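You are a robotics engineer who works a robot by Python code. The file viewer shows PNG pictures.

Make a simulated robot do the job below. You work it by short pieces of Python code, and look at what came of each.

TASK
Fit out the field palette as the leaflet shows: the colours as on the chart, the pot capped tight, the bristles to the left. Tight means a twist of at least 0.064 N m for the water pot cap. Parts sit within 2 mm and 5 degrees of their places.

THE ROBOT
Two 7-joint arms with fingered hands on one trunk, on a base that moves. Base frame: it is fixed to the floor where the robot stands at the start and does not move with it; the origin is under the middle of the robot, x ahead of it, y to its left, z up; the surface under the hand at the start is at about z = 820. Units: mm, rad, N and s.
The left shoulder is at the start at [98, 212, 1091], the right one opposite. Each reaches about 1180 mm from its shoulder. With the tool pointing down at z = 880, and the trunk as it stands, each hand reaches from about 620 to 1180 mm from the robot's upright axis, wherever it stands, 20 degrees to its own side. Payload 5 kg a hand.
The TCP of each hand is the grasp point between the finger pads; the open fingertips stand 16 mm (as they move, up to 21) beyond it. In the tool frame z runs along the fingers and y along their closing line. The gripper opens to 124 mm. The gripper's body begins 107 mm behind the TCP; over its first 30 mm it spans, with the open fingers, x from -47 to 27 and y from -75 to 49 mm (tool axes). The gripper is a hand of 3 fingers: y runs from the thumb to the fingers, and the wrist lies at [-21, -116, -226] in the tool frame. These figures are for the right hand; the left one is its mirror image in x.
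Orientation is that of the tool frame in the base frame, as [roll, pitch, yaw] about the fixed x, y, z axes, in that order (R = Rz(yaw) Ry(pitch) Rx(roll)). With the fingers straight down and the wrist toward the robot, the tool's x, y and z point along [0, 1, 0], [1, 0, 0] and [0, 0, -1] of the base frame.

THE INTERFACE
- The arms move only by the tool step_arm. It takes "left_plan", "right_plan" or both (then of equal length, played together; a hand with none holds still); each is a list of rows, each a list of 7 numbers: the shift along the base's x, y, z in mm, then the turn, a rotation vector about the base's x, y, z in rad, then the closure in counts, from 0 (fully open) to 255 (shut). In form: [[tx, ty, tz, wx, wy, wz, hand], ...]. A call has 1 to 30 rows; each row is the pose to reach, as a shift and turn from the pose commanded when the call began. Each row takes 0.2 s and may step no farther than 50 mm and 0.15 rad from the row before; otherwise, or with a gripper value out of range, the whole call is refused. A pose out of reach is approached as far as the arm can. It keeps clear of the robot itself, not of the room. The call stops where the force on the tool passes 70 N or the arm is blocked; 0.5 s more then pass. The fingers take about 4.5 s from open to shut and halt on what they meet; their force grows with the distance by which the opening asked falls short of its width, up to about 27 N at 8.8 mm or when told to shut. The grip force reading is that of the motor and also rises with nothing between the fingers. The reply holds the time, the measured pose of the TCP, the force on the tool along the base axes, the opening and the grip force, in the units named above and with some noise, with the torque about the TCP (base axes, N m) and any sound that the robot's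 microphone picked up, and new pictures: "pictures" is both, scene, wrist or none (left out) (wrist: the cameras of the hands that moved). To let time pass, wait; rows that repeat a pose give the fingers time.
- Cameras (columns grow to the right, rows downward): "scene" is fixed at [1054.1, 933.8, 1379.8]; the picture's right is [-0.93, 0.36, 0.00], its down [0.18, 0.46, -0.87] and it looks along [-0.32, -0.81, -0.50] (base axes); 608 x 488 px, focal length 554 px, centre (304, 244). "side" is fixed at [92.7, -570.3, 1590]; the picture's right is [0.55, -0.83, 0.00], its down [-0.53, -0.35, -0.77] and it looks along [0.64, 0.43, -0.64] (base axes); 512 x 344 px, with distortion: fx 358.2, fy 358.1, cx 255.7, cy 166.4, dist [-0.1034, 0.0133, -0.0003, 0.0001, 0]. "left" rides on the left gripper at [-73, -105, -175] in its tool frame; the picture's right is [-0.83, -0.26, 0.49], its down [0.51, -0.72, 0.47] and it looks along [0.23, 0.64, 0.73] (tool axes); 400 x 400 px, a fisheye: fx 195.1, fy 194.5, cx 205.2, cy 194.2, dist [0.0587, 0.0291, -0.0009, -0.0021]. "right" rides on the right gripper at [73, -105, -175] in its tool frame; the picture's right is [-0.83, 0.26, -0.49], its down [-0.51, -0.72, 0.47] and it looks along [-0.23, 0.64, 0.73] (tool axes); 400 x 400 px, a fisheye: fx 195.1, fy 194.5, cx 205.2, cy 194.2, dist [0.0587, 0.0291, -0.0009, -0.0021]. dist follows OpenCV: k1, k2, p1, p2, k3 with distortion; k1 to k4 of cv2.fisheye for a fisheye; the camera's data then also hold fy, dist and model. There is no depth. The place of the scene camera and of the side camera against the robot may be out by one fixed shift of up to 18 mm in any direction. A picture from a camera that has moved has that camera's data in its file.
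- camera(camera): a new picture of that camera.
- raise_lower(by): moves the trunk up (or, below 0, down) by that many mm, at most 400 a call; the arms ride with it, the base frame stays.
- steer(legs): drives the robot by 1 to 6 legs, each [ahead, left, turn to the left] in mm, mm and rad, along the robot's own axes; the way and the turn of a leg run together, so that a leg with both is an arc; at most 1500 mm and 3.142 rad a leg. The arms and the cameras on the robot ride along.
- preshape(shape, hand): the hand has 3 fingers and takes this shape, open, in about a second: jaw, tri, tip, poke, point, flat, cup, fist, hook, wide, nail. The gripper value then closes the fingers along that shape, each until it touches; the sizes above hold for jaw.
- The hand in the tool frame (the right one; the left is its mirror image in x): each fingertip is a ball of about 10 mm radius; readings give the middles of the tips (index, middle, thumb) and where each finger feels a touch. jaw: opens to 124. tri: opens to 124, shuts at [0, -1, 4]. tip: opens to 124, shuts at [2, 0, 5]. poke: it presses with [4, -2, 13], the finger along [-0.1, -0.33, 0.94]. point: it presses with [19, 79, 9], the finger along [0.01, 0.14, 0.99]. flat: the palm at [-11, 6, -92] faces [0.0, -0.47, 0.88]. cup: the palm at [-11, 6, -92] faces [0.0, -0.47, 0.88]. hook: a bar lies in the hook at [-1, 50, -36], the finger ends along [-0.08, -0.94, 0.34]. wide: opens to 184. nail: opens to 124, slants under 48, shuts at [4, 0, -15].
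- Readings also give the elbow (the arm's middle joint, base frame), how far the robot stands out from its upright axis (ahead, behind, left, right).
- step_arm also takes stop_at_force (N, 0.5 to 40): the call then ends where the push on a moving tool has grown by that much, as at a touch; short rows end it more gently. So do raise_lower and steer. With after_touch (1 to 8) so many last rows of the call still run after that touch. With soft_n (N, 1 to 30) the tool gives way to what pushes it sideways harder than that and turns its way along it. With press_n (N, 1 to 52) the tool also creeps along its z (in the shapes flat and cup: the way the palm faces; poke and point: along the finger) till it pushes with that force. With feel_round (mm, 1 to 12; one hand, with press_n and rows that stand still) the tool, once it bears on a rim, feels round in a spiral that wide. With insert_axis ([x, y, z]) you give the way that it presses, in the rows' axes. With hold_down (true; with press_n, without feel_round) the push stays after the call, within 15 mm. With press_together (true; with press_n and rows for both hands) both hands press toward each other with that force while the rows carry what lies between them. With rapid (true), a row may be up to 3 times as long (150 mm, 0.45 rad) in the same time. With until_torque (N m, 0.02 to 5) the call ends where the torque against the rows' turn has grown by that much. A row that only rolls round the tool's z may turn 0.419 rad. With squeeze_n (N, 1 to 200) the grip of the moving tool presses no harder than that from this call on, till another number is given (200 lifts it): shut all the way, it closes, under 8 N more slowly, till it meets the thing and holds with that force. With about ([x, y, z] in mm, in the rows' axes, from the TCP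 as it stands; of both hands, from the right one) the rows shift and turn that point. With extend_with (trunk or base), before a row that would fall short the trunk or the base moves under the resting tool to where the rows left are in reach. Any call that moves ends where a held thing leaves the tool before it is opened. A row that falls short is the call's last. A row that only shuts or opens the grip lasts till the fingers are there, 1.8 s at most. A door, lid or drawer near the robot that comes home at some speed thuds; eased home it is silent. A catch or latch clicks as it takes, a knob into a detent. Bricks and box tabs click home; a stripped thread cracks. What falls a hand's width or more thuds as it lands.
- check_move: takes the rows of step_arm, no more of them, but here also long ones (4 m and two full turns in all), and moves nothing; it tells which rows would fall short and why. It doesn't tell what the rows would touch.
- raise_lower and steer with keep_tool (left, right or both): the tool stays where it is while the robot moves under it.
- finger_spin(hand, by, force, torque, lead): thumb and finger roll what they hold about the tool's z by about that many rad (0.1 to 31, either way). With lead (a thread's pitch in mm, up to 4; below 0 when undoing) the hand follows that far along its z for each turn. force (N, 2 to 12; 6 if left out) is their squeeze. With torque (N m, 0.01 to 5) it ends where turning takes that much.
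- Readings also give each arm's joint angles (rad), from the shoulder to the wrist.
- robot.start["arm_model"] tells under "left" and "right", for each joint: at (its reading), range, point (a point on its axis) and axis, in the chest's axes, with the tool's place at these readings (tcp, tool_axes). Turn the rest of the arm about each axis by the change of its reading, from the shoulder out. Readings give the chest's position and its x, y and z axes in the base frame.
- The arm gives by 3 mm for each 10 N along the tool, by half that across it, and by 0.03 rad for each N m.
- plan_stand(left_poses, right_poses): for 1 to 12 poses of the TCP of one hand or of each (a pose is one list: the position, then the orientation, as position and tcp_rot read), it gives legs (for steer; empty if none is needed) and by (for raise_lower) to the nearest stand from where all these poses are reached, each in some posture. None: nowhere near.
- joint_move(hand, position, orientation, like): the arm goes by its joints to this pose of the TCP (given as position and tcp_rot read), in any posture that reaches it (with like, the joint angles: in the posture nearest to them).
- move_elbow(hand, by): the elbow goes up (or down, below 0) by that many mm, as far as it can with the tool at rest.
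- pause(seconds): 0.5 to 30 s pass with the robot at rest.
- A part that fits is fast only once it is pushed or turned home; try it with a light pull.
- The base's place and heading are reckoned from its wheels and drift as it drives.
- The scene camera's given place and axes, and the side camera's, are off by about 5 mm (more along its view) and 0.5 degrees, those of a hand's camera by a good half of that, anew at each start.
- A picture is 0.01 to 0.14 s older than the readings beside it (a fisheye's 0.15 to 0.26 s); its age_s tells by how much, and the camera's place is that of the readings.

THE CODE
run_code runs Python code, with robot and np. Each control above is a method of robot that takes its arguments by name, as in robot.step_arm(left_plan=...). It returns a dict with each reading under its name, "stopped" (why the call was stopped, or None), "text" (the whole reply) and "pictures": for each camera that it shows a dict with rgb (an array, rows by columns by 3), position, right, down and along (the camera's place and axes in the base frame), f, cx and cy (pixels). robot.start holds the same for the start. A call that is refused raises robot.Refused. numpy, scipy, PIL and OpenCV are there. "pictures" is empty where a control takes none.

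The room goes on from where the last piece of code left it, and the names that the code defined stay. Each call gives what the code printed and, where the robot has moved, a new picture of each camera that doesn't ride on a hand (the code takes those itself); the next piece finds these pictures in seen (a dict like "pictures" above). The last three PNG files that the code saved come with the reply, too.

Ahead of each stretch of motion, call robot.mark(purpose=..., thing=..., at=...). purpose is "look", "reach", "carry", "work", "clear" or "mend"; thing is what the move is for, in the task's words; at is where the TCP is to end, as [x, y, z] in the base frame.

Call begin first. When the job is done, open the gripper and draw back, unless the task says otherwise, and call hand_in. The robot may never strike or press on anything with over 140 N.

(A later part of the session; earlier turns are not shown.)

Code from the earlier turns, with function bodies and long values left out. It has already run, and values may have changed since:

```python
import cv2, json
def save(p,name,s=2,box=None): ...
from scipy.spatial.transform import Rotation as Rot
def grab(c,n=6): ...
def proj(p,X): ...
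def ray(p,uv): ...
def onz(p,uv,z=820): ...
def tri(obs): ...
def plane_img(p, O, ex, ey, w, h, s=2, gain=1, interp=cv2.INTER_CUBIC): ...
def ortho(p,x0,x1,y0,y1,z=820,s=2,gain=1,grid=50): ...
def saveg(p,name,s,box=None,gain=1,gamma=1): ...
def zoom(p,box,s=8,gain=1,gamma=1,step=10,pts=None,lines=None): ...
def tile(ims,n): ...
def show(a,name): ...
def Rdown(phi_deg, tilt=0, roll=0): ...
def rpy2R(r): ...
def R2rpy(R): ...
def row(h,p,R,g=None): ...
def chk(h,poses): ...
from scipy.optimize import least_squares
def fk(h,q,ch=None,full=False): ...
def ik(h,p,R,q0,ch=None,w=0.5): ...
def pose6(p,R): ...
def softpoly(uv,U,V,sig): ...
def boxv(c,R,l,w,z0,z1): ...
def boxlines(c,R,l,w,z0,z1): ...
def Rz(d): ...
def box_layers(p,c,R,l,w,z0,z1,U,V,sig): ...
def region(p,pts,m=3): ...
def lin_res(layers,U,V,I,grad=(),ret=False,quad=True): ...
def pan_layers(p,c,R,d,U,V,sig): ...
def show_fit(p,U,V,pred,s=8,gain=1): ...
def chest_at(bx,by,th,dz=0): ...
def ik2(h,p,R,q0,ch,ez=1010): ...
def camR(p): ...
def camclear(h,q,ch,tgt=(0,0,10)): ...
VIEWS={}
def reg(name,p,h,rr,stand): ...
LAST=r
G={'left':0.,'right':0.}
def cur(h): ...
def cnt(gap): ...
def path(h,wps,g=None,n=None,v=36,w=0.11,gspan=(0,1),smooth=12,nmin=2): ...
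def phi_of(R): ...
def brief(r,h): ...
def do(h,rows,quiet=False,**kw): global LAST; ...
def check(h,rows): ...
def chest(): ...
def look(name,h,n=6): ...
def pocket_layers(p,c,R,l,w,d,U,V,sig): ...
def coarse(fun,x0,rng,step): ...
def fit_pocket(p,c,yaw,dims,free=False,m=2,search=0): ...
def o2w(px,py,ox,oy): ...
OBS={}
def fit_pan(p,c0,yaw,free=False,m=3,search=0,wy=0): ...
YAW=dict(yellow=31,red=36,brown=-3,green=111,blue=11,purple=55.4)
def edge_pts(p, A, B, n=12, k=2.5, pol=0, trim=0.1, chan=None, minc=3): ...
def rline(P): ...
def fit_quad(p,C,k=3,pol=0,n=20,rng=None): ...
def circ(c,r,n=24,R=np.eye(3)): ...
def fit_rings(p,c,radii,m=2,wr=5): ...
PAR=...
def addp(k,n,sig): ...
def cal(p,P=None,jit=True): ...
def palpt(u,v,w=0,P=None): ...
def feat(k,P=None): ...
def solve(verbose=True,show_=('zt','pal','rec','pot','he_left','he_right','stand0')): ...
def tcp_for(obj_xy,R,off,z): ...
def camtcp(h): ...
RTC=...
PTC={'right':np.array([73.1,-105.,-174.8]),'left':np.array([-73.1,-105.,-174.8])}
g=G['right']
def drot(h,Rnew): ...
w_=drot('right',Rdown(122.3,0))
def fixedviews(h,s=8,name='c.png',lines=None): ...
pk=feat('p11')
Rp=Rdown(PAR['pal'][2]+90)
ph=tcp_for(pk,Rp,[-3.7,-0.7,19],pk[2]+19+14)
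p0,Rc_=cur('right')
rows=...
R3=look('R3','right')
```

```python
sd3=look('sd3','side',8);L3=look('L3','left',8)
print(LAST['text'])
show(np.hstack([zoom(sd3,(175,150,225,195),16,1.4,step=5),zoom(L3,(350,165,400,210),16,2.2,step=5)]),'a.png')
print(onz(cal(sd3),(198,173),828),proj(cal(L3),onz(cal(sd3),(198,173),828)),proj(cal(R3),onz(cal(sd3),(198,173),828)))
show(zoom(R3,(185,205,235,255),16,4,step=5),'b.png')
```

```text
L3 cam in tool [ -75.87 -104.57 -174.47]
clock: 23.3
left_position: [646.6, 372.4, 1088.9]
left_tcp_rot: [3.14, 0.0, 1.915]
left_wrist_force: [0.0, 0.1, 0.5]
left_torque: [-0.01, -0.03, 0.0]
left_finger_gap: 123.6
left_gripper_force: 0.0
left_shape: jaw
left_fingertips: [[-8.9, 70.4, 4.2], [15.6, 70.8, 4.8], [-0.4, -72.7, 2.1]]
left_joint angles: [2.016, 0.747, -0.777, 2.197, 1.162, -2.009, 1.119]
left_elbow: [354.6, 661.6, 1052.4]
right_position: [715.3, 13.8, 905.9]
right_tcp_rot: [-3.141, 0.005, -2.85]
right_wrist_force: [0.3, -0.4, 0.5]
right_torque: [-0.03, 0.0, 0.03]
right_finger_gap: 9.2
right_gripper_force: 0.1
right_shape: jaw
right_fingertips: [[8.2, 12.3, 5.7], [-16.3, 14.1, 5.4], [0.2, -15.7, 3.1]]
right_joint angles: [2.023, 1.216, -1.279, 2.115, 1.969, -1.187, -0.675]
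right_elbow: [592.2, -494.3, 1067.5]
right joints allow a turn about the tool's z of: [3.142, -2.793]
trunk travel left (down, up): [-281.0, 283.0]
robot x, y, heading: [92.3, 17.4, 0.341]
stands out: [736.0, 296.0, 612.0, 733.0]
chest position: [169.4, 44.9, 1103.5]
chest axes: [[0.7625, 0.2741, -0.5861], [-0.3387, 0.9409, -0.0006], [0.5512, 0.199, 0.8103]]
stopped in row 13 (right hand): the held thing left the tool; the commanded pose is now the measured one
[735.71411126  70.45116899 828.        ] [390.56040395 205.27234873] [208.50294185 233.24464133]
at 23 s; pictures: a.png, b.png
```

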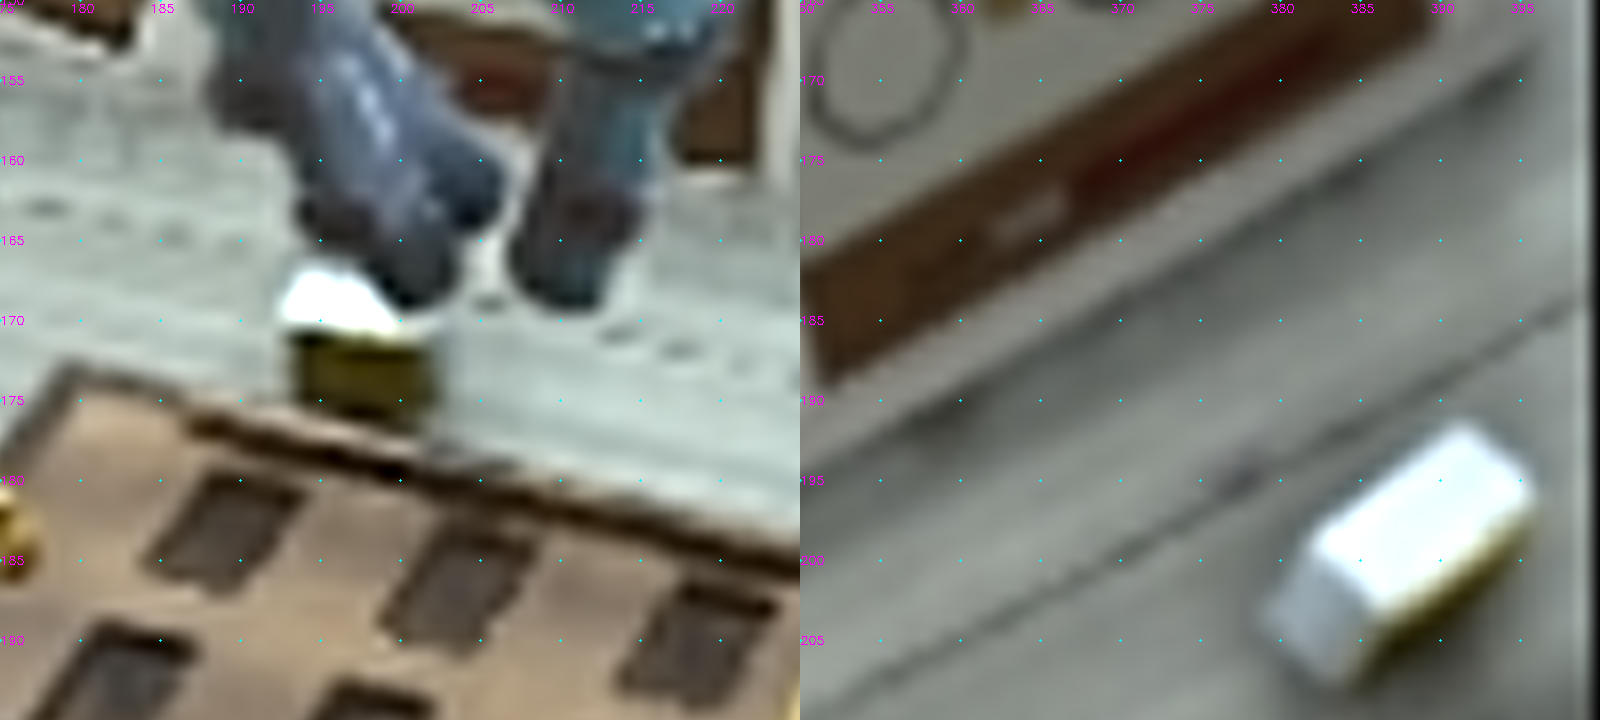

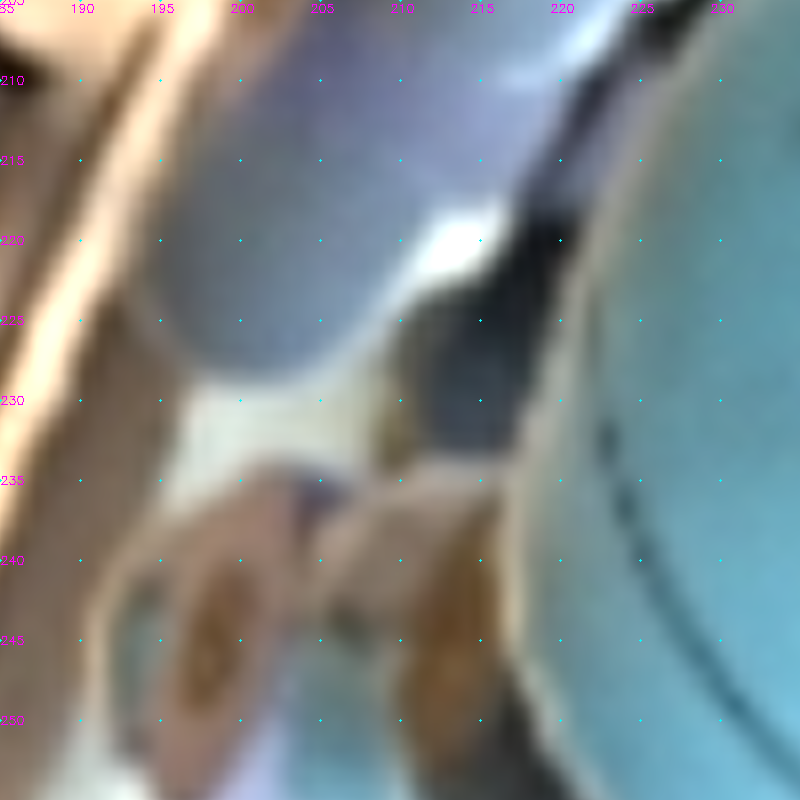

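```python
PK=['p11','p12','p13','p21','p22','p23']
def meas_pockets(p,keys,free=False,dims=(33,22,6),pr=True):
    ims=[];q=cal(p)
    for k in keys:
        c=feat(k);x,e,im=fit_pocket(q,c,PAR['pal'][2],(38.5,38.5,6) if k=='rec' else dims,free=free)
        OBS[(p['name'],k)]=proj(q,[x[0],x[1],c[2]]);ims.append(im)
        if pr: print(p['name'],k,(x[:2]-c[:2]).round(2),x[2:].round(2).tolist(),round(e,1))
    return ims
def meas_pans(p,keys,free=False,wy=0):
    ims=[];q=cal(p)
    for k in keys:
        c=feat(k)-[0,0,14.5];x,e,im=fit_pan(q,c,YAW[k],free=free,wy=wy)
        OBS[(p['name'],k)]=proj(q,[x[0],x[1],c[2]+x[5]+x[7]]);ims.append(im);print(p['name'],k,(x[:2]-c[:2]).round(2),x[2:].round(2).tolist(),round(e,1))
    return ims
ims=meas_pockets(R3,PK+['rec'],True)+meas_pans(R3,['green','blue','red'],True)
for k in PK+['rec']:
    d=(38.5,38.5) if k=='rec' else (33,22)
    q=cal(R3);c=onz(q,OBS[('R3',k)],feat(k)[2])
    C,sg=fit_quad(q,boxv(c,Rz(14.8),*d,0,0)[[0,4,6,2]],2,-1,14)
    print(k,(C.mean(0)-feat(k)).round(2),np.linalg.norm(C-np.roll(C,-1,0),axis=1).round(2),sg)
    OBS[('R3',k)]=proj(q,C.mean(0))
q=cal(R3);x,e,im=fit_rings(q,PAR['pot'],[7.7,10],1,30);print(x);OBS[('R3','pot')]=proj(q,[x[0],x[1],PAR['pot'][2]]);ims.append(im)
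meas_pans(L3,['blue'])
for k in [('L0','p11'),('L0','p13'),('L0','p21'),('R2','p11'),('R2','p12'),('R2','p13')]: OBS.pop(k)
solve(['R3','R2','L3'])
# fallen pan: body z axis (paint side) horizontal
def Rside(yaw): return Rz(yaw)@np.array([[0,0,-1],[1,0,0],[0,-1,0.]])
for p in (L3,):
    q=cal(p);x0=np.array([752,72,10,32,21,13.7,1,1,.65])
    x0[:2]=onz(q,(388.7,197.3),842)[:2]+[7,1]
    U,V,I=region(q,boxv([x0[0],x0[1],831.5],Rside(10),32,21,0,15),2)
    lay=lambda x:pan_layers(q,[x[0],x[1],PAR['zt'][0]+10.5],Rside(x[2]),x[3:8],U,V,x[8])
    s=least_squares(lambda x:np.r_[lin_res(lay(x),U,V,I),(x-x0)*[0,0,0,5,5,5,100,100,50]],x0);print(s.x.round(2),np.std(s.fun))
    ims.append(show_fit(q,U,V,lin_res(lay(s.x),U,V,I,ret=True)[0],7,1.3))
XF=s.x.copy();ln=boxlines([XF[0],XF[1],PAR['zt'][0]+10.5],Rside(XF[2]),32,21,0,14.5)
show(tile(ims,3),'a.png')
show(np.hstack([zoom(cal(sd3),(175,150,225,195),16,1.4,step=5,lines=ln),zoom(cal(R3),(190,205,240,250),16,3,step=5,lines=ln)]),'b.png')
```

```text
R3 p11 [-0.36  1.93] [13.77, 33.35, 21.94, 6.55, 0.66] 4.1
R3 p12 [-0.63  1.5 ] [14.19, 33.56, 22.11, 8.64, 0.66] 4.0
R3 p13 [-0.29  1.48] [15.15, 33.84, 22.21, 27.38, 0.59] 4.4
R3 p21 [-0.17  2.26] [14.77, 34.61, 22.65, 7.23, 0.77] 3.9
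R3 p22 [0.43 1.99] [14.41, 32.15, 22.28, 9.5, 0.68] 2.4
R3 p23 [0.31 1.66] [14.27, 31.42, 22.41, 21.9, 0.86] 3.3
R3 rec [ 0.59 -5.42] [16.32, 39.61, 39.21, 41.27, 1.07] 8.9
R3 green [-3.81  3.47] [111.43, 33.24, 22.71, 11.12, 1.08, 1.09, 0.83] 4.0
R3 blue [-2.53  3.99] [10.63, 31.9, 22.89, 13.84, 1.11, 0.7, 0.75] 3.9
R3 red [0.84 0.54] [36.13, 32.22, 21.33, 12.72, 0.79, 0.86, 0.74] 5.1
p11 [-0.56  1.92  0.  ] [33.74 22.05 31.89 22.33] [np.float64(0.12), 0.1, np.float64(0.13), np.float64(0.1)]
p12 [-0.52  1.64  0.  ] [33.36 21.62 33.55 22.51] [0.1, 0.1, np.float64(0.17), 0.1]
p13 [-0.59  1.47  0.  ] [32.73 22.14 33.43 22.04] [np.float64(0.15), 0.1, np.float64(0.12), 0.1]
p21 [0.43 2.57 0.  ] [33.02 22.03 33.15 22.44] [0.1, np.float64(0.13), 0.1, 0.1]
p22 [0.59 2.14 0.  ] [33.35 21.81 32.74 22.55] [np.float64(0.11), np.float64(0.11), np.float64(0.11), 0.1]
p23 [0.51 1.9  0.  ] [32.01 22.38 32.99 22.17] [np.float64(0.11), 0.1, np.float64(0.22), np.float64(0.2)]
rec [ 1.76 -5.11  0.  ] [37.63 38.5  38.06 38.5 ] [-1, 0.1, -1, np.float64(0.14)]
[827.07334363 -42.92302783   8.50373142  11.11023468]
L3 blue [ 2.34 -0.77] [11.33, 31.99, 21.01, 13.5, 0.99, 1.0, 0.65] 4.5
R2 {'rec': [-0.01, -0.22], 'p23': [0.07, -0.02], 'p22': [-0.07, -0.12], 'p21': [-0.02, 0.18], 'yellow': [-0.14, 0.1], 'red': [0.02, 0.06], 'pl0': [-0.06, -0.21], 'pl1': [0.03, 0.05], 'pl3': [0.04, 0.03], 'pot': [0.12, 0.01]} [ 0.24 -0.28 -0.06]
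R3 {'p11': [0.14, 0.08], 'p12': [0.09, 0.04], 'p13': [0.05, 0.1], 'p21': [-0.16, 0.04], 'p22': [-0.23, -0.09], 'p23': [-0.25, -0.07], 'rec': [2.86, -5.53], 'green': [0.07, 0.33], 'blue': [0.12, 0.14], 'red': [0.25, -0.28], 'pot': [-0.06, -0.05]} [-0.3   0.49  0.18]
L3 {'blue': [-0.09, 0.26]} [-0.22  0.35 -0.22]
zt [821.7177] +- [1.176]
pal [663.7129, -1.4927, 14.4838, 50.0766, 46.199, 839.9023] +- [0.657, 0.837, 0.187, 0.195, 0.277, 1.184]
rec [695.2213, -122.474] +- [0.799, 0.896]
pot [826.6154, -44.4621, 868.9009] +- [0.698, 0.913, 1.196]
he_left [-2.5575, -2.4195, 0.5762, -0.0036, -0.0025, 0.0002] +- [1.189, 1.022, 1.261, 0.002, 0.002, 0.002]
he_right [1.2359, -0.1671, 0.3678, -0.0076, -0.0017, -0.0009] +- [0.776, 0.761, 1.179, 0.002, 0.002, 0.002]
stand0 [0.4559, -0.4269, -0.002] +- [0.967, 1.165, 0.001]
cost 41.4515911813002 229 96
[752.86  76.8   20.59  29.6   25.36  15.45   1.04   0.91   0.79] 5.13023539005816
at 23 s; pictures: b.png
```

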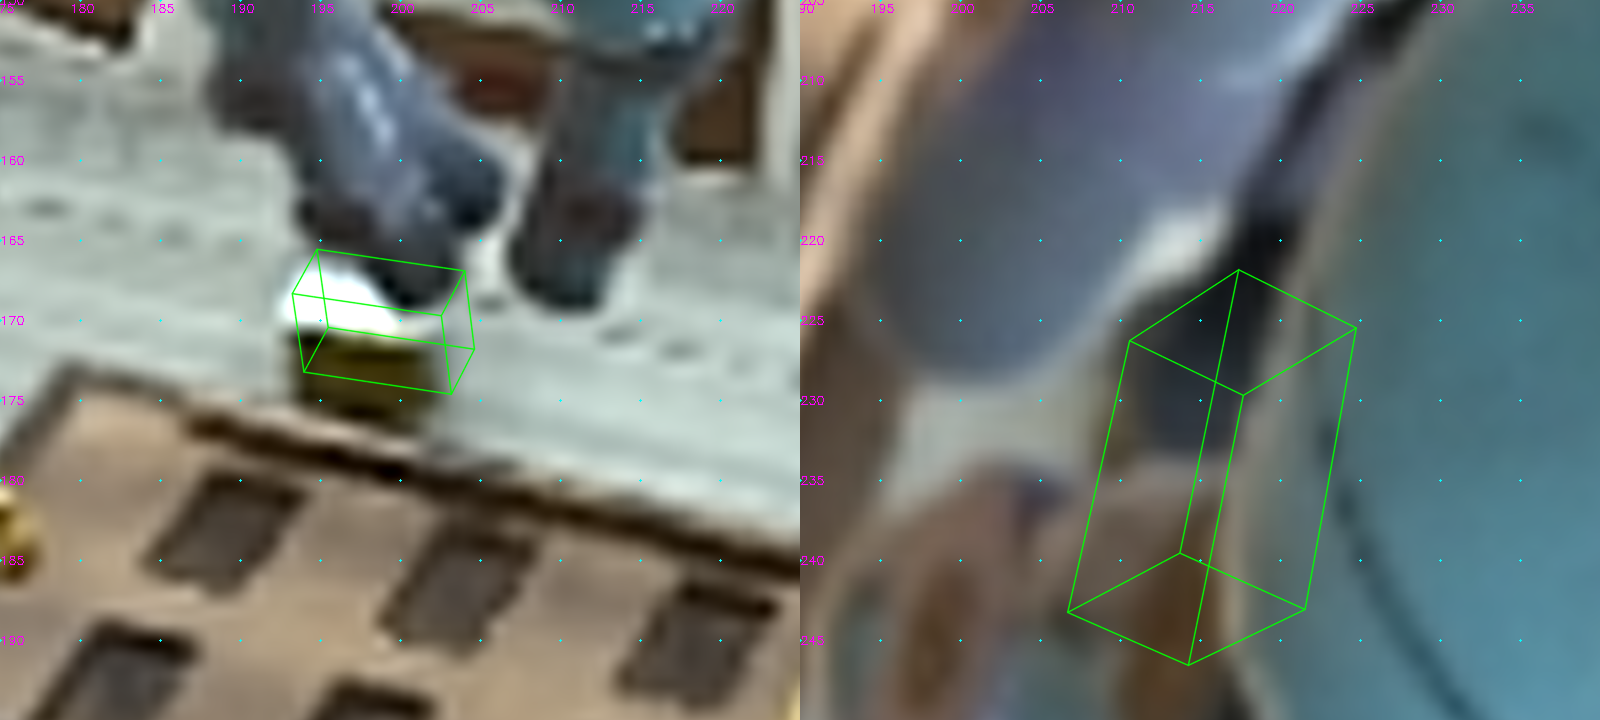

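```python
q=cal(R3);C,sg=fit_quad(q,boxv(feat('rec'),Rz(14.5),38.5,38.5,0,0)[[0,4,6,2]],2.5,-1,14)
print((C.mean(0)-feat('rec')).round(2),np.linalg.norm(C-np.roll(C,-1,0),axis=1).round(2),sg);OBS[('R3','rec')]=proj(q,C.mean(0))
robot.mark(purpose='mend',thing='yellow pan',at=[742,72,835])
r=robot.preshape(shape='nail',hand='right');LAST=r;G['right']=0.;brief(r,'right')
Rg=Rdown(109,0,-35)
pp=np.array([742,72,833.])-Rg[:,2]*45
rows=path('right',[(pp,Rg)],g=cnt(44),n=14,gspan=(0,1))
print(pp,check('right',rows))
r=do('right',rows,squeeze_n=6)
R4=look('R4','right');saveg(R4,'r.png',3,None,1.9)
fixedviews('right')
L4=look('L4','left');p0,Rc_=cur('right');tp=[p0+Rc_@t for t in np.array(LAST['right_fingertips'])]
show(np.hstack([zoom(cal(R4),(160,180,250,280),9,2.4,pts=tp),zoom(cal(L4),(320,130,410,230),9,2.4,pts=tp)]),'a.png')
```

```text
[-0.01 -0.23  0.  ] [37.63 37.86 37.94 38.05] [np.float64(0.12), 0.1, 0.1, np.float64(0.12)]
right t 24.4 stop: None pos [715.4, 13.7, 905.9] phi 106.71 z [ 0.005  0.001 -1.   ] F [0.3, 0.6, -0.1] T [0.02, 0.01, 0.0] gap 111.3 gf 0.0
   tips [[0.8, 67.5, 4.6], [-12.4, -6.0, -53.3], [1.0, -67.0, 4.2]] q [2.023, 1.215, -1.279, 2.115, 1.969, -1.187, -0.674] elbow [589.9, -492.0, 1066.9] chest [170.1, 42.7, 1104.7]
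[717.59527712  63.59678002 869.86184199] every row is in reach
right t 27.8 stop: None pos [716.7, 63.2, 868.7] phi 108.74 z [ 0.543  0.186 -0.819] F [0.5, 0.0, 0.1] T [-0.02, -0.03, -0.05] gap 47.0 gf 5.1
   tips [[3.4, 31.8, -14.1], [-12.7, -3.3, -56.5], [2.0, -34.8, -14.5]] q [1.897, 1.286, -1.319, 2.409, 1.264, -0.773, -0.559] elbow [559.8, -515.3, 1053.9] chest [169.2, 45.2, 1103.0]
    {"right joints allow a turn about the tool's z of": [0.349, -3.491]}
R4 cam in tool [  72.16 -104.46 -174.61]
L4 cam in tool [ -72.54 -103.49 -173.67]
at 28 s; pictures: scene, side, r.png, c.png, a.png
```

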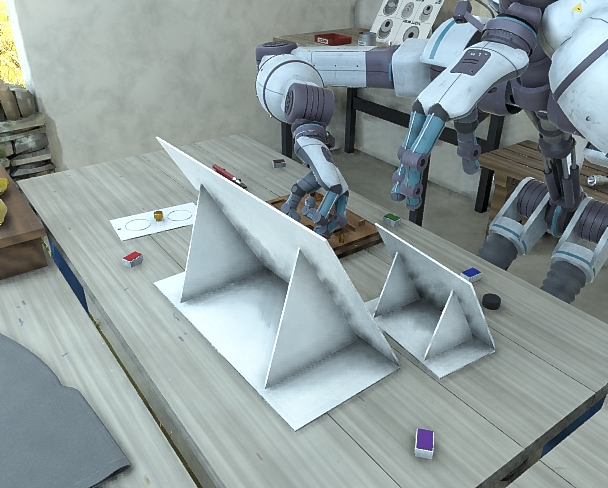

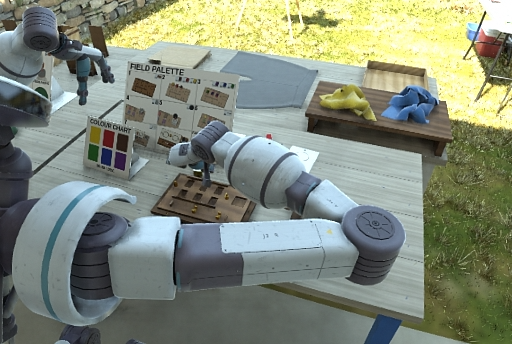

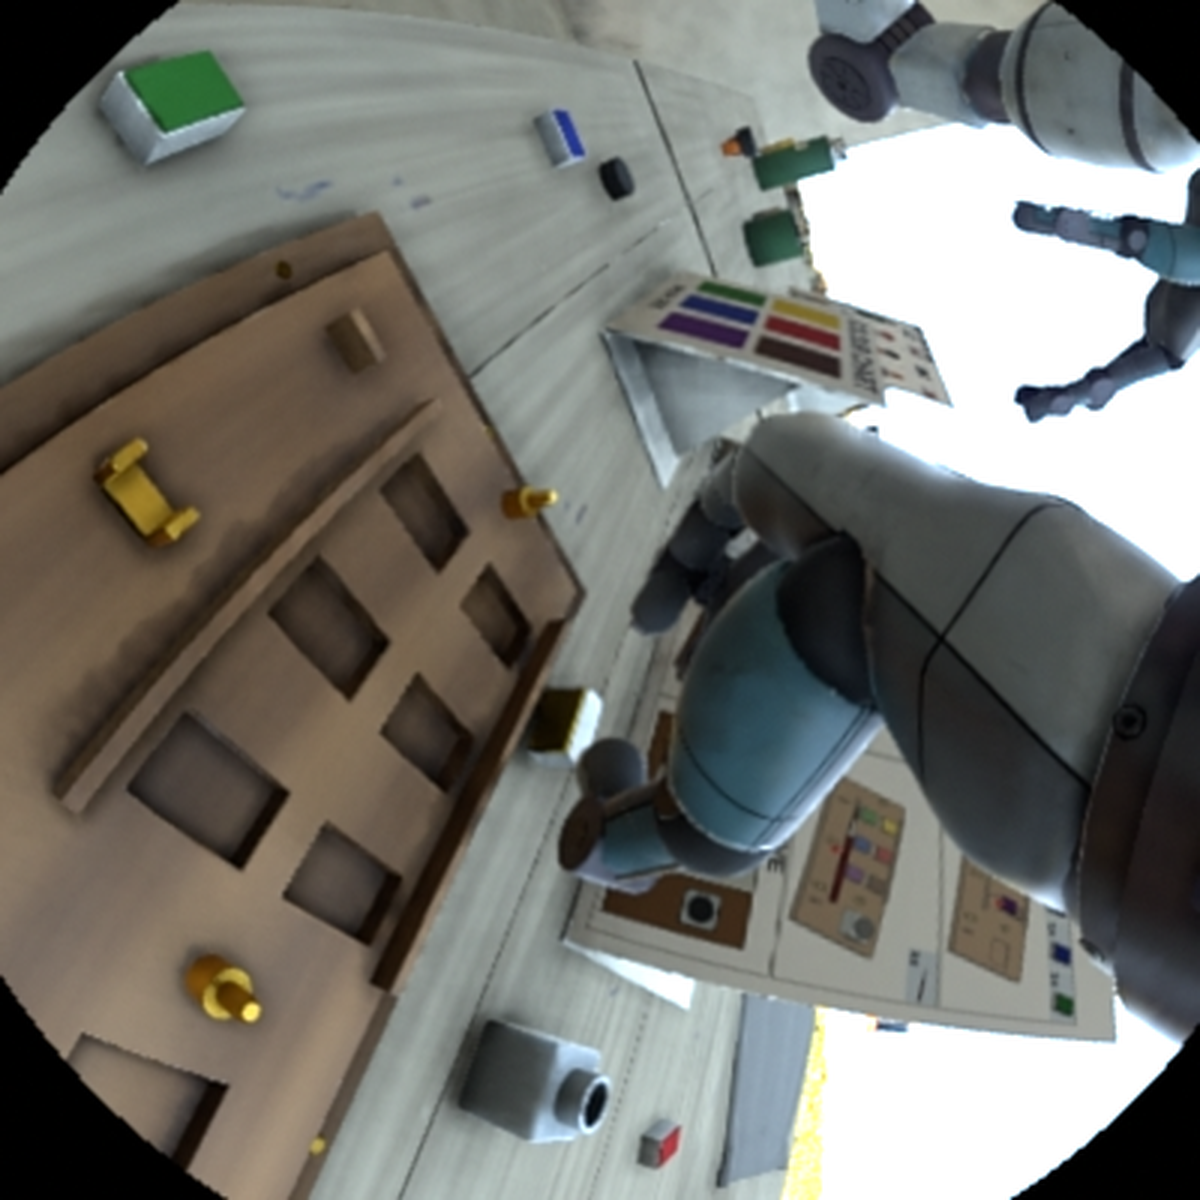

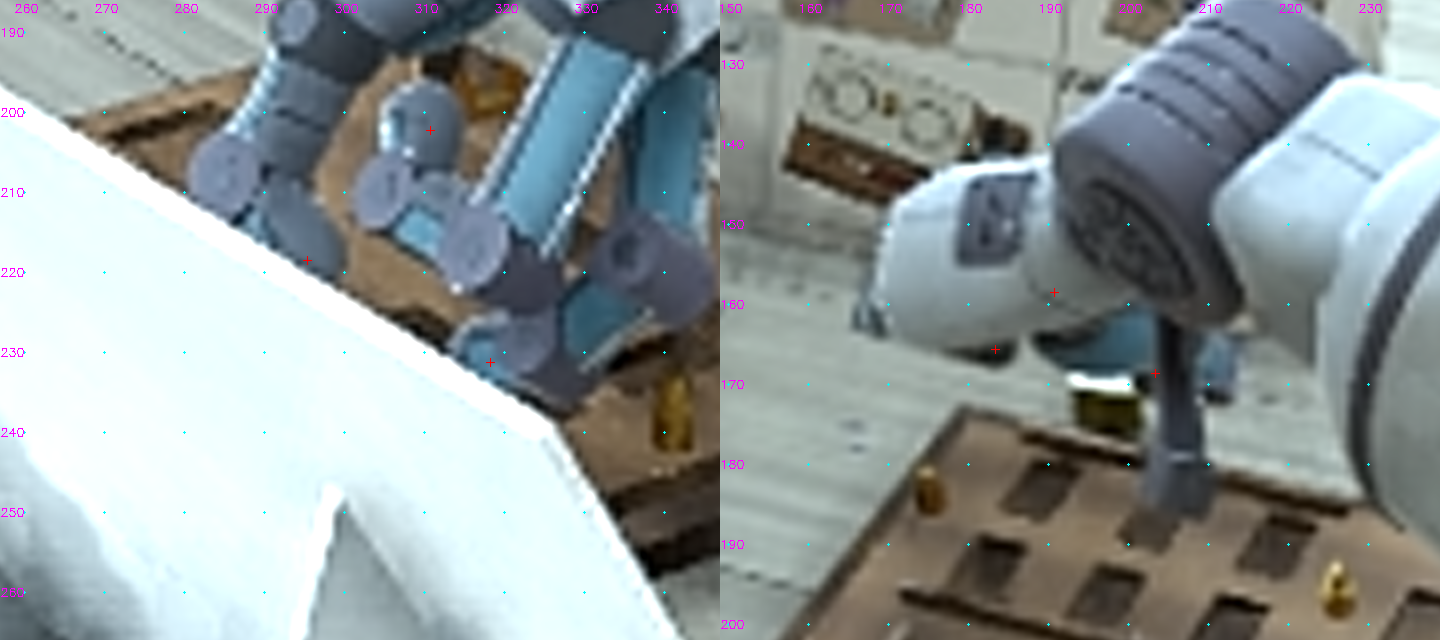

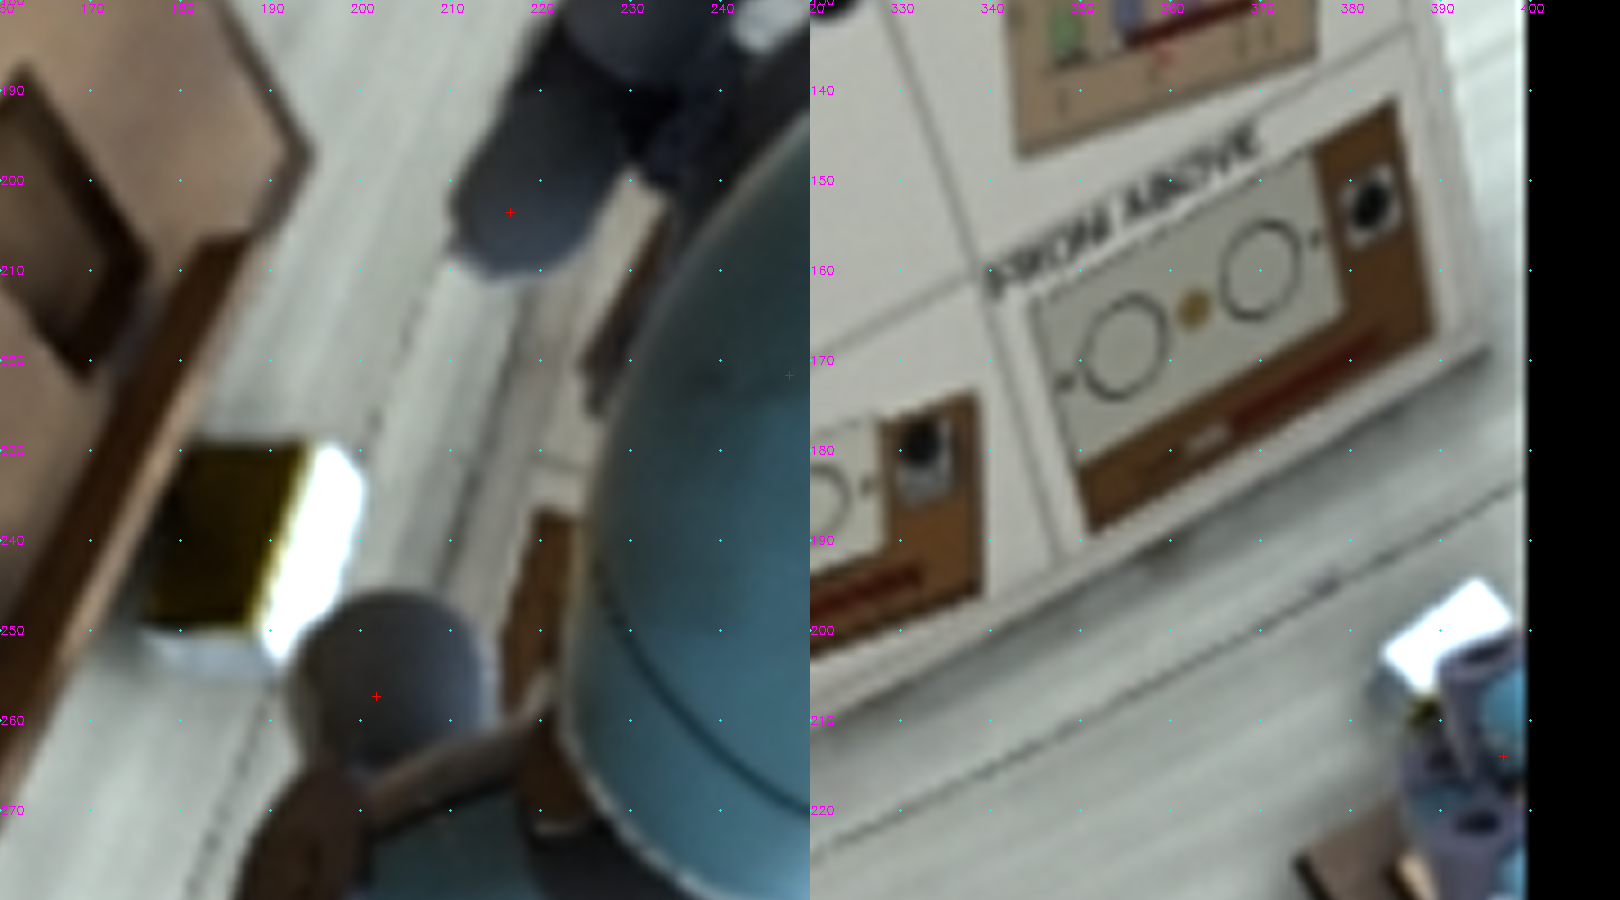

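```python
def meas_quads(p,keys,k=2.5,dims=(33,22.1)):
    q=cal(p)
    for kk in keys:
        d=(38,38) if kk=='rec' else dims
        C,sg=fit_quad(q,boxv(feat(kk),Rz(PAR['pal'][2]),*d,0,0)[[0,4,6,2]],k,-1,16)
        print(p['name'],kk,(C.mean(0)-feat(kk))[:2].round(2),np.linalg.norm(C-np.roll(C,-1,0),axis=1).round(2),[float(s) for s in sg])
        if min(sg)>0: OBS[(p['name'],kk)]=proj(q,C.mean(0))
meas_quads(R4,PK)
ims=meas_pans(R4,['green','blue','red'],True)
q=cal(R4);x,e,im=fit_rings(q,PAR['pot'],[8,10.5],1,30);print(x);OBS[('R4','pot')]=proj(q,[x[0],x[1],PAR['pot'][2]]);ims.append(im)
solve(['R3','R2','R4'])
q=cal(R4);x0=np.array([750,74,19,32,21,13.7,1,1,.65])
M=np.zeros((400,400),np.uint8);cv2.circle(M,(203,256),13,1,-1);cv2.fillConvexPoly(M,np.array([[190,208],[165,262],[150,262],[150,208]]),1);q['mask']=M
for it in range(2):
    U,V,I=region(q,boxv([x0[0],x0[1],831.5],Rside(x0[2]),32,21,0,15),3)
    lay=lambda x:pan_layers(q,[x[0],x[1],PAR['zt'][0]+10.5],Rside(x[2]),x[3:8],U,V,x[8])
    s=least_squares(lambda x:np.r_[lin_res(lay(x),U,V,I),(x-x0)*[0,0,0,50,50,50,100,100,50]],x0);print(s.x.round(2),np.std(s.fun));x0[:3]=s.x[:3]
ims.append(show_fit(q,U,V,lin_res(lay(s.x),U,V,I,ret=True)[0],7,1.3))
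XF=s.x.copy();ln=boxlines([XF[0],XF[1],PAR['zt'][0]+10.5],Rside(XF[2]),32,21,0,14.5)
show(tile(ims,2),'a.png')
show(np.hstack([zoom(cal(sd3),(175,150,225,195),16,1.4,step=5,lines=ln),zoom(cal(R4),(165,220,215,265),16,2,step=5,lines=ln)]),'b.png')
show(zoom(cal(R4),(25,8,90,62),18,2,step=5,lines=boxlines(feat('green')-[0,0,14.5],Rz(111),32,21,0,14)),'c.png')
```

```text
R4 p11 [0.46 0.6 ] [33.65 21.54 33.36 22.48] [0.13, 0.54, 0.1, 0.1]
R4 p12 [0.59 0.79] [33.27 21.4  34.53 22.59] [0.1, 0.1, 0.16, 0.11]
R4 p13 [0.32 0.72] [33.28 21.75 33.07 22.35] [0.1, 0.1, 0.1, 0.1]
R4 p21 [0.41 0.68] [33.52 21.83 32.93 22.2 ] [0.12, 0.1, 0.1, 0.19]
R4 p22 [0.46 0.8 ] [33.16 21.92 33.08 22.29] [0.14, 0.1, 0.19, 0.1]
R4 p23 [0.55 0.57] [33.29 22.53 33.17 20.77] [0.1, 0.1, 0.48, 0.11]
R4 green [-0.27  1.71] [110.91, 31.96, 21.12, 11.26, 1.21, 2.35, 0.7] 4.7
R4 blue [ 2.3  -3.89] [9.14, 32.4, 21.43, 14.42, 1.51, 1.58, 0.64] 5.6
R4 red [-1.53 -0.02] [36.15, 30.9, 20.69, 13.2, 1.36, 1.57, 0.65] 4.8
[825.85929639 -43.89456271   8.37934602  10.65548622]
R2 {'rec': [-0.01, -0.32], 'p23': [0.12, -0.03], 'p22': [-0.05, -0.12], 'p21': [-0.01, 0.19], 'yellow': [-0.15, 0.1], 'red': [-0.02, 0.07], 'pl0': [-0.06, -0.21], 'pl1': [0.04, 0.04], 'pl3': [0.05, 0.04], 'pot': [0.1, 0.08]} [ 0.33 -0.21 -0.01]
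R3 {'p11': [0.14, 0.07], 'p12': [0.1, 0.05], 'p13': [0.07, 0.14], 'p21': [-0.17, 0.03], 'p22': [-0.23, -0.09], 'p23': [-0.25, -0.02], 'rec': [0.06, -0.05], 'green': [0.15, 0.27], 'blue': [0.08, 0.16], 'red': [0.2, -0.23], 'pot': [-0.14, -0.14]} [-0.25  0.44  0.47]
R4 {'p11': [0.0, -0.06], 'p12': [-0.16, -0.05], 'p13': [0.04, 0.17], 'p21': [0.02, 0.03], 'p22': [-0.08, 0.07], 'p23': [0.06, -0.18], 'green': [-0.07, 0.0], 'blue': [0.09, -0.02], 'red': [0.06, -0.04], 'pot': [0.09, 0.07]} [-0.07 -0.01 -0.37]
zt [822.0925] +- [0.892]
pal [663.7974, -1.5227, 14.4698, 50.096, 46.1844, 840.3111] +- [0.61, 0.797, 0.14, 0.155, 0.196, 0.882]
rec [695.1887, -122.6247] +- [0.697, 0.864]
pot [826.6716, -44.4678, 868.9691] +- [0.657, 0.836, 0.896]
he_left [-2.5707, -2.4285, 0.3945, -0.0028, -0.0024, 0.0005] +- [1.171, 0.99, 1.216, 0.002, 0.002, 0.002]
he_right [1.0983, -0.223, -0.2205, -0.0078, -0.0005, -0.0008] +- [0.684, 0.673, 1.04, 0.002, 0.001, 0.001]
stand0 [0.5213, -0.1848, -0.0022] +- [0.919, 1.145, 0.001]
cost 33.841840372710436 255 102
[745.61  73.29  22.21  32.09  21.05  14.63   0.99   1.2    1.1 ] 6.189330882240307
[745.96  73.46  22.15  32.28  21.01  14.9    0.99   1.21   1.13] 6.330568934758082
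at 28 s; pictures: a.png, b.png, c.png
```

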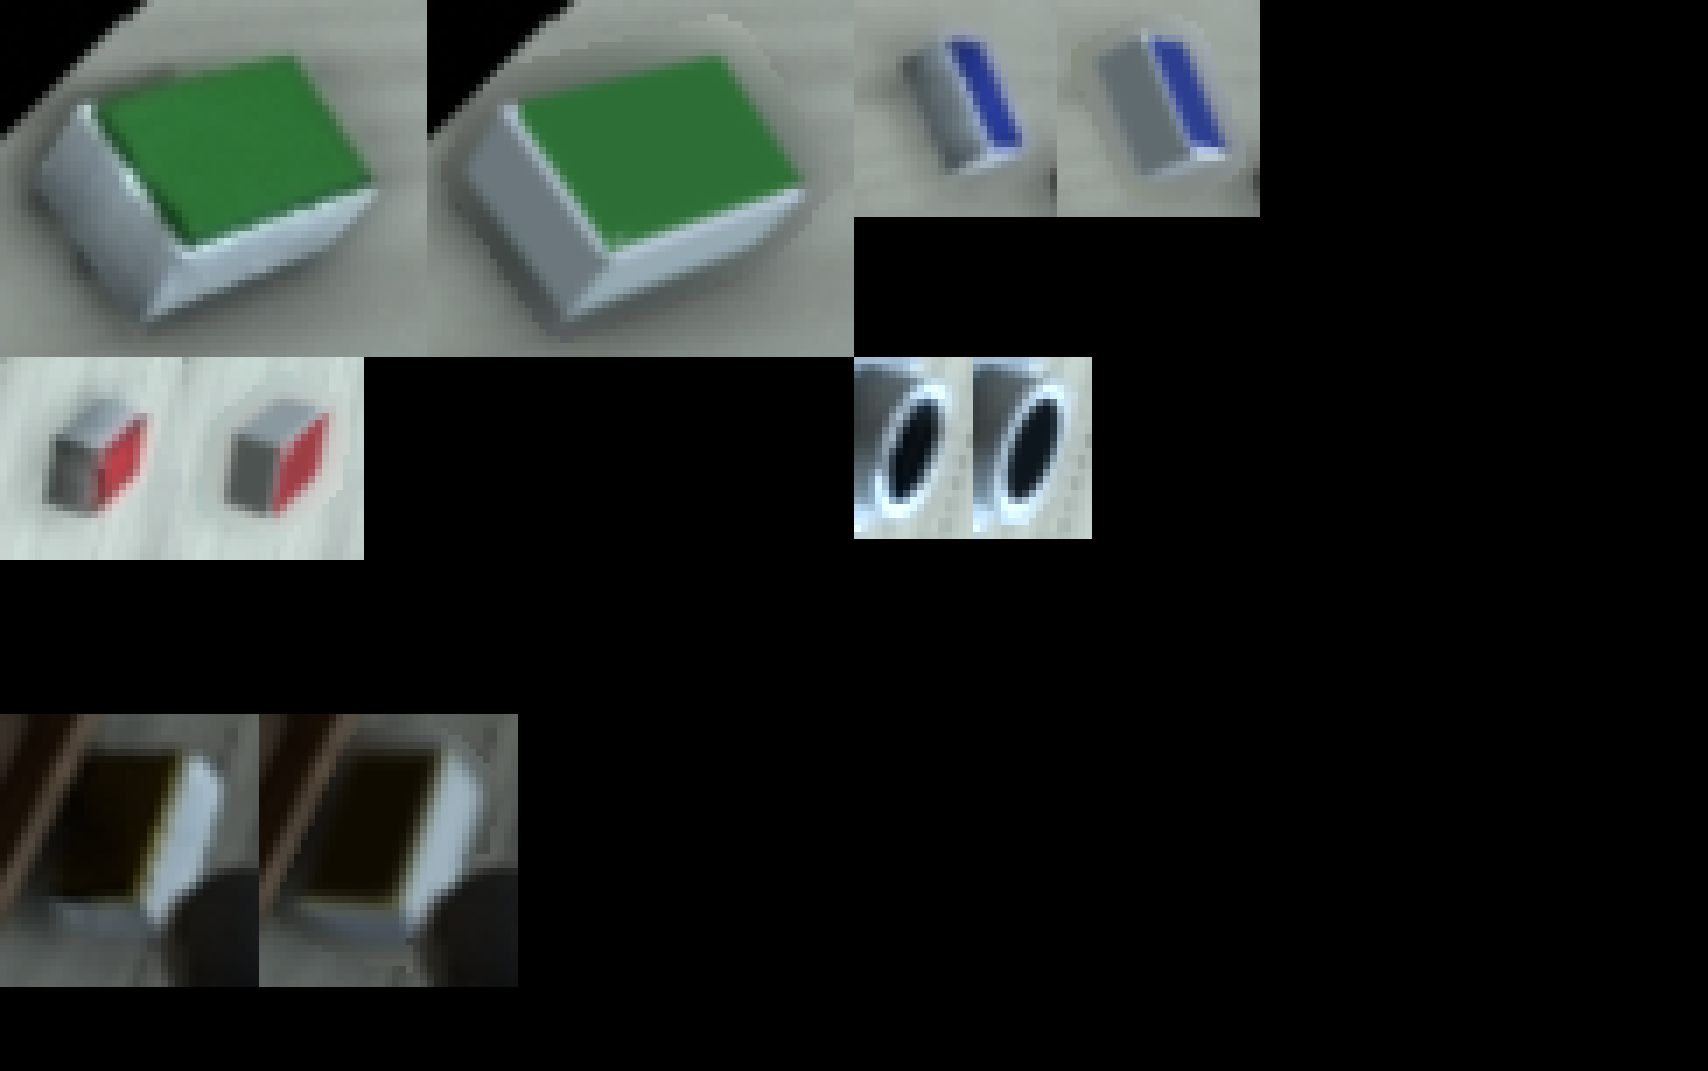

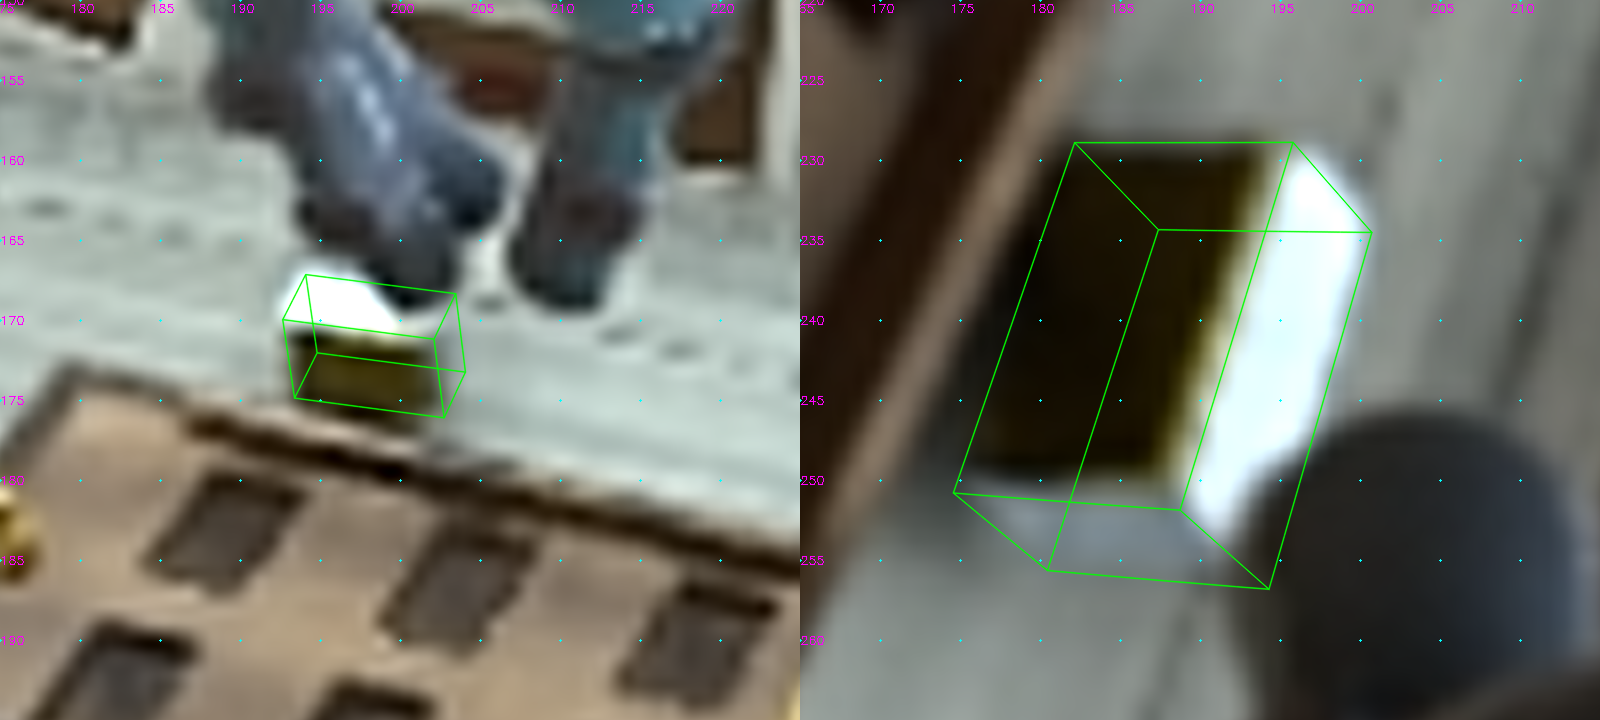

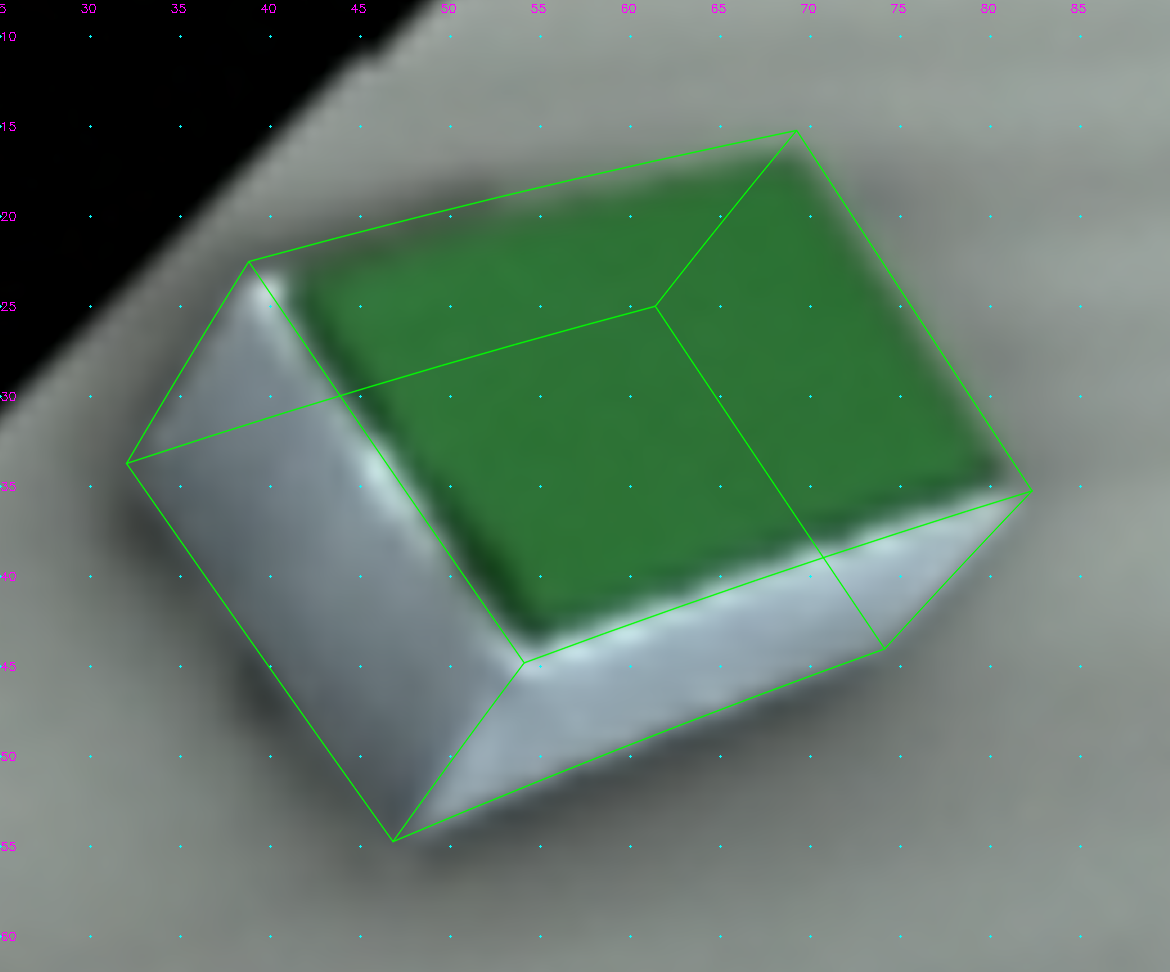

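```python
_cc={}
def cur(h):
    key=(h,LAST['clock'],id(LAST))
    if key not in _cc: _cc[key]=camtcp(h)
    return _cc[key][0].copy(),_cc[key][1].copy()
_brief=brief
def brief(r,h):
    _brief(r,h);p,R=cur(h);print('   CAM tcp',p.round(2),'phi %.2f'%phi_of(R),R[:,2].round(3))
Rg=Rdown(111,0,-40)
pg=np.array([737.8,70.5,835.])-Rg@np.array([2.9,-1.0,-14.4])
robot.mark(purpose='mend',thing='yellow pan',at=[float(v) for v in pg])
rows=path('right',[(pg+[-4,-1.5,18],Rg),(pg,Rg)],v=12)
print(pg,check('right',rows))
r=do('right',rows)
R5=look('R5','right');p0,Rc_=cur('right');tp=[p0+Rc_@t for t in np.array(LAST['right_fingertips'])];print(np.round(tp,1))
show(zoom(cal(R5),(160,180,250,280),10,2.4,pts=tp,lines=ln),'a.png')
```

```text
[748.15696054  75.54680966 825.83304409] every row is in reach
right t 29.6 stop: None pos [748.0, 73.9, 825.2] phi 111.20 z [ 0.6    0.229 -0.766] F [0.4, 0.2, -0.4] T [-0.01, 0.0, 0.02] gap 43.8 gf 0.2
   tips [[3.2, 31.8, -14.9], [-12.7, -3.3, -56.5], [3.2, -32.1, -17.1]] q [1.81, 1.257, -1.353, 2.339, 1.143, -0.656, -0.651] elbow [566.9, -510.8, 1030.2] chest [169.3, 45.1, 1103.0]
    {"right joints allow a turn about the tool's z of": [1.222, -3.84]}
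   CAM tcp [748.26  75.47 825.74] phi 111.30 [ 0.601  0.231 -0.765]
R5 cam in tool [  72.23 -103.92 -174.48]
[[725.5 100.8 834.9]
 [724.5  62.9 877.2]
 [747.4  40.7 836.9]]
at 30 s; pictures: scene, side, a.png
```

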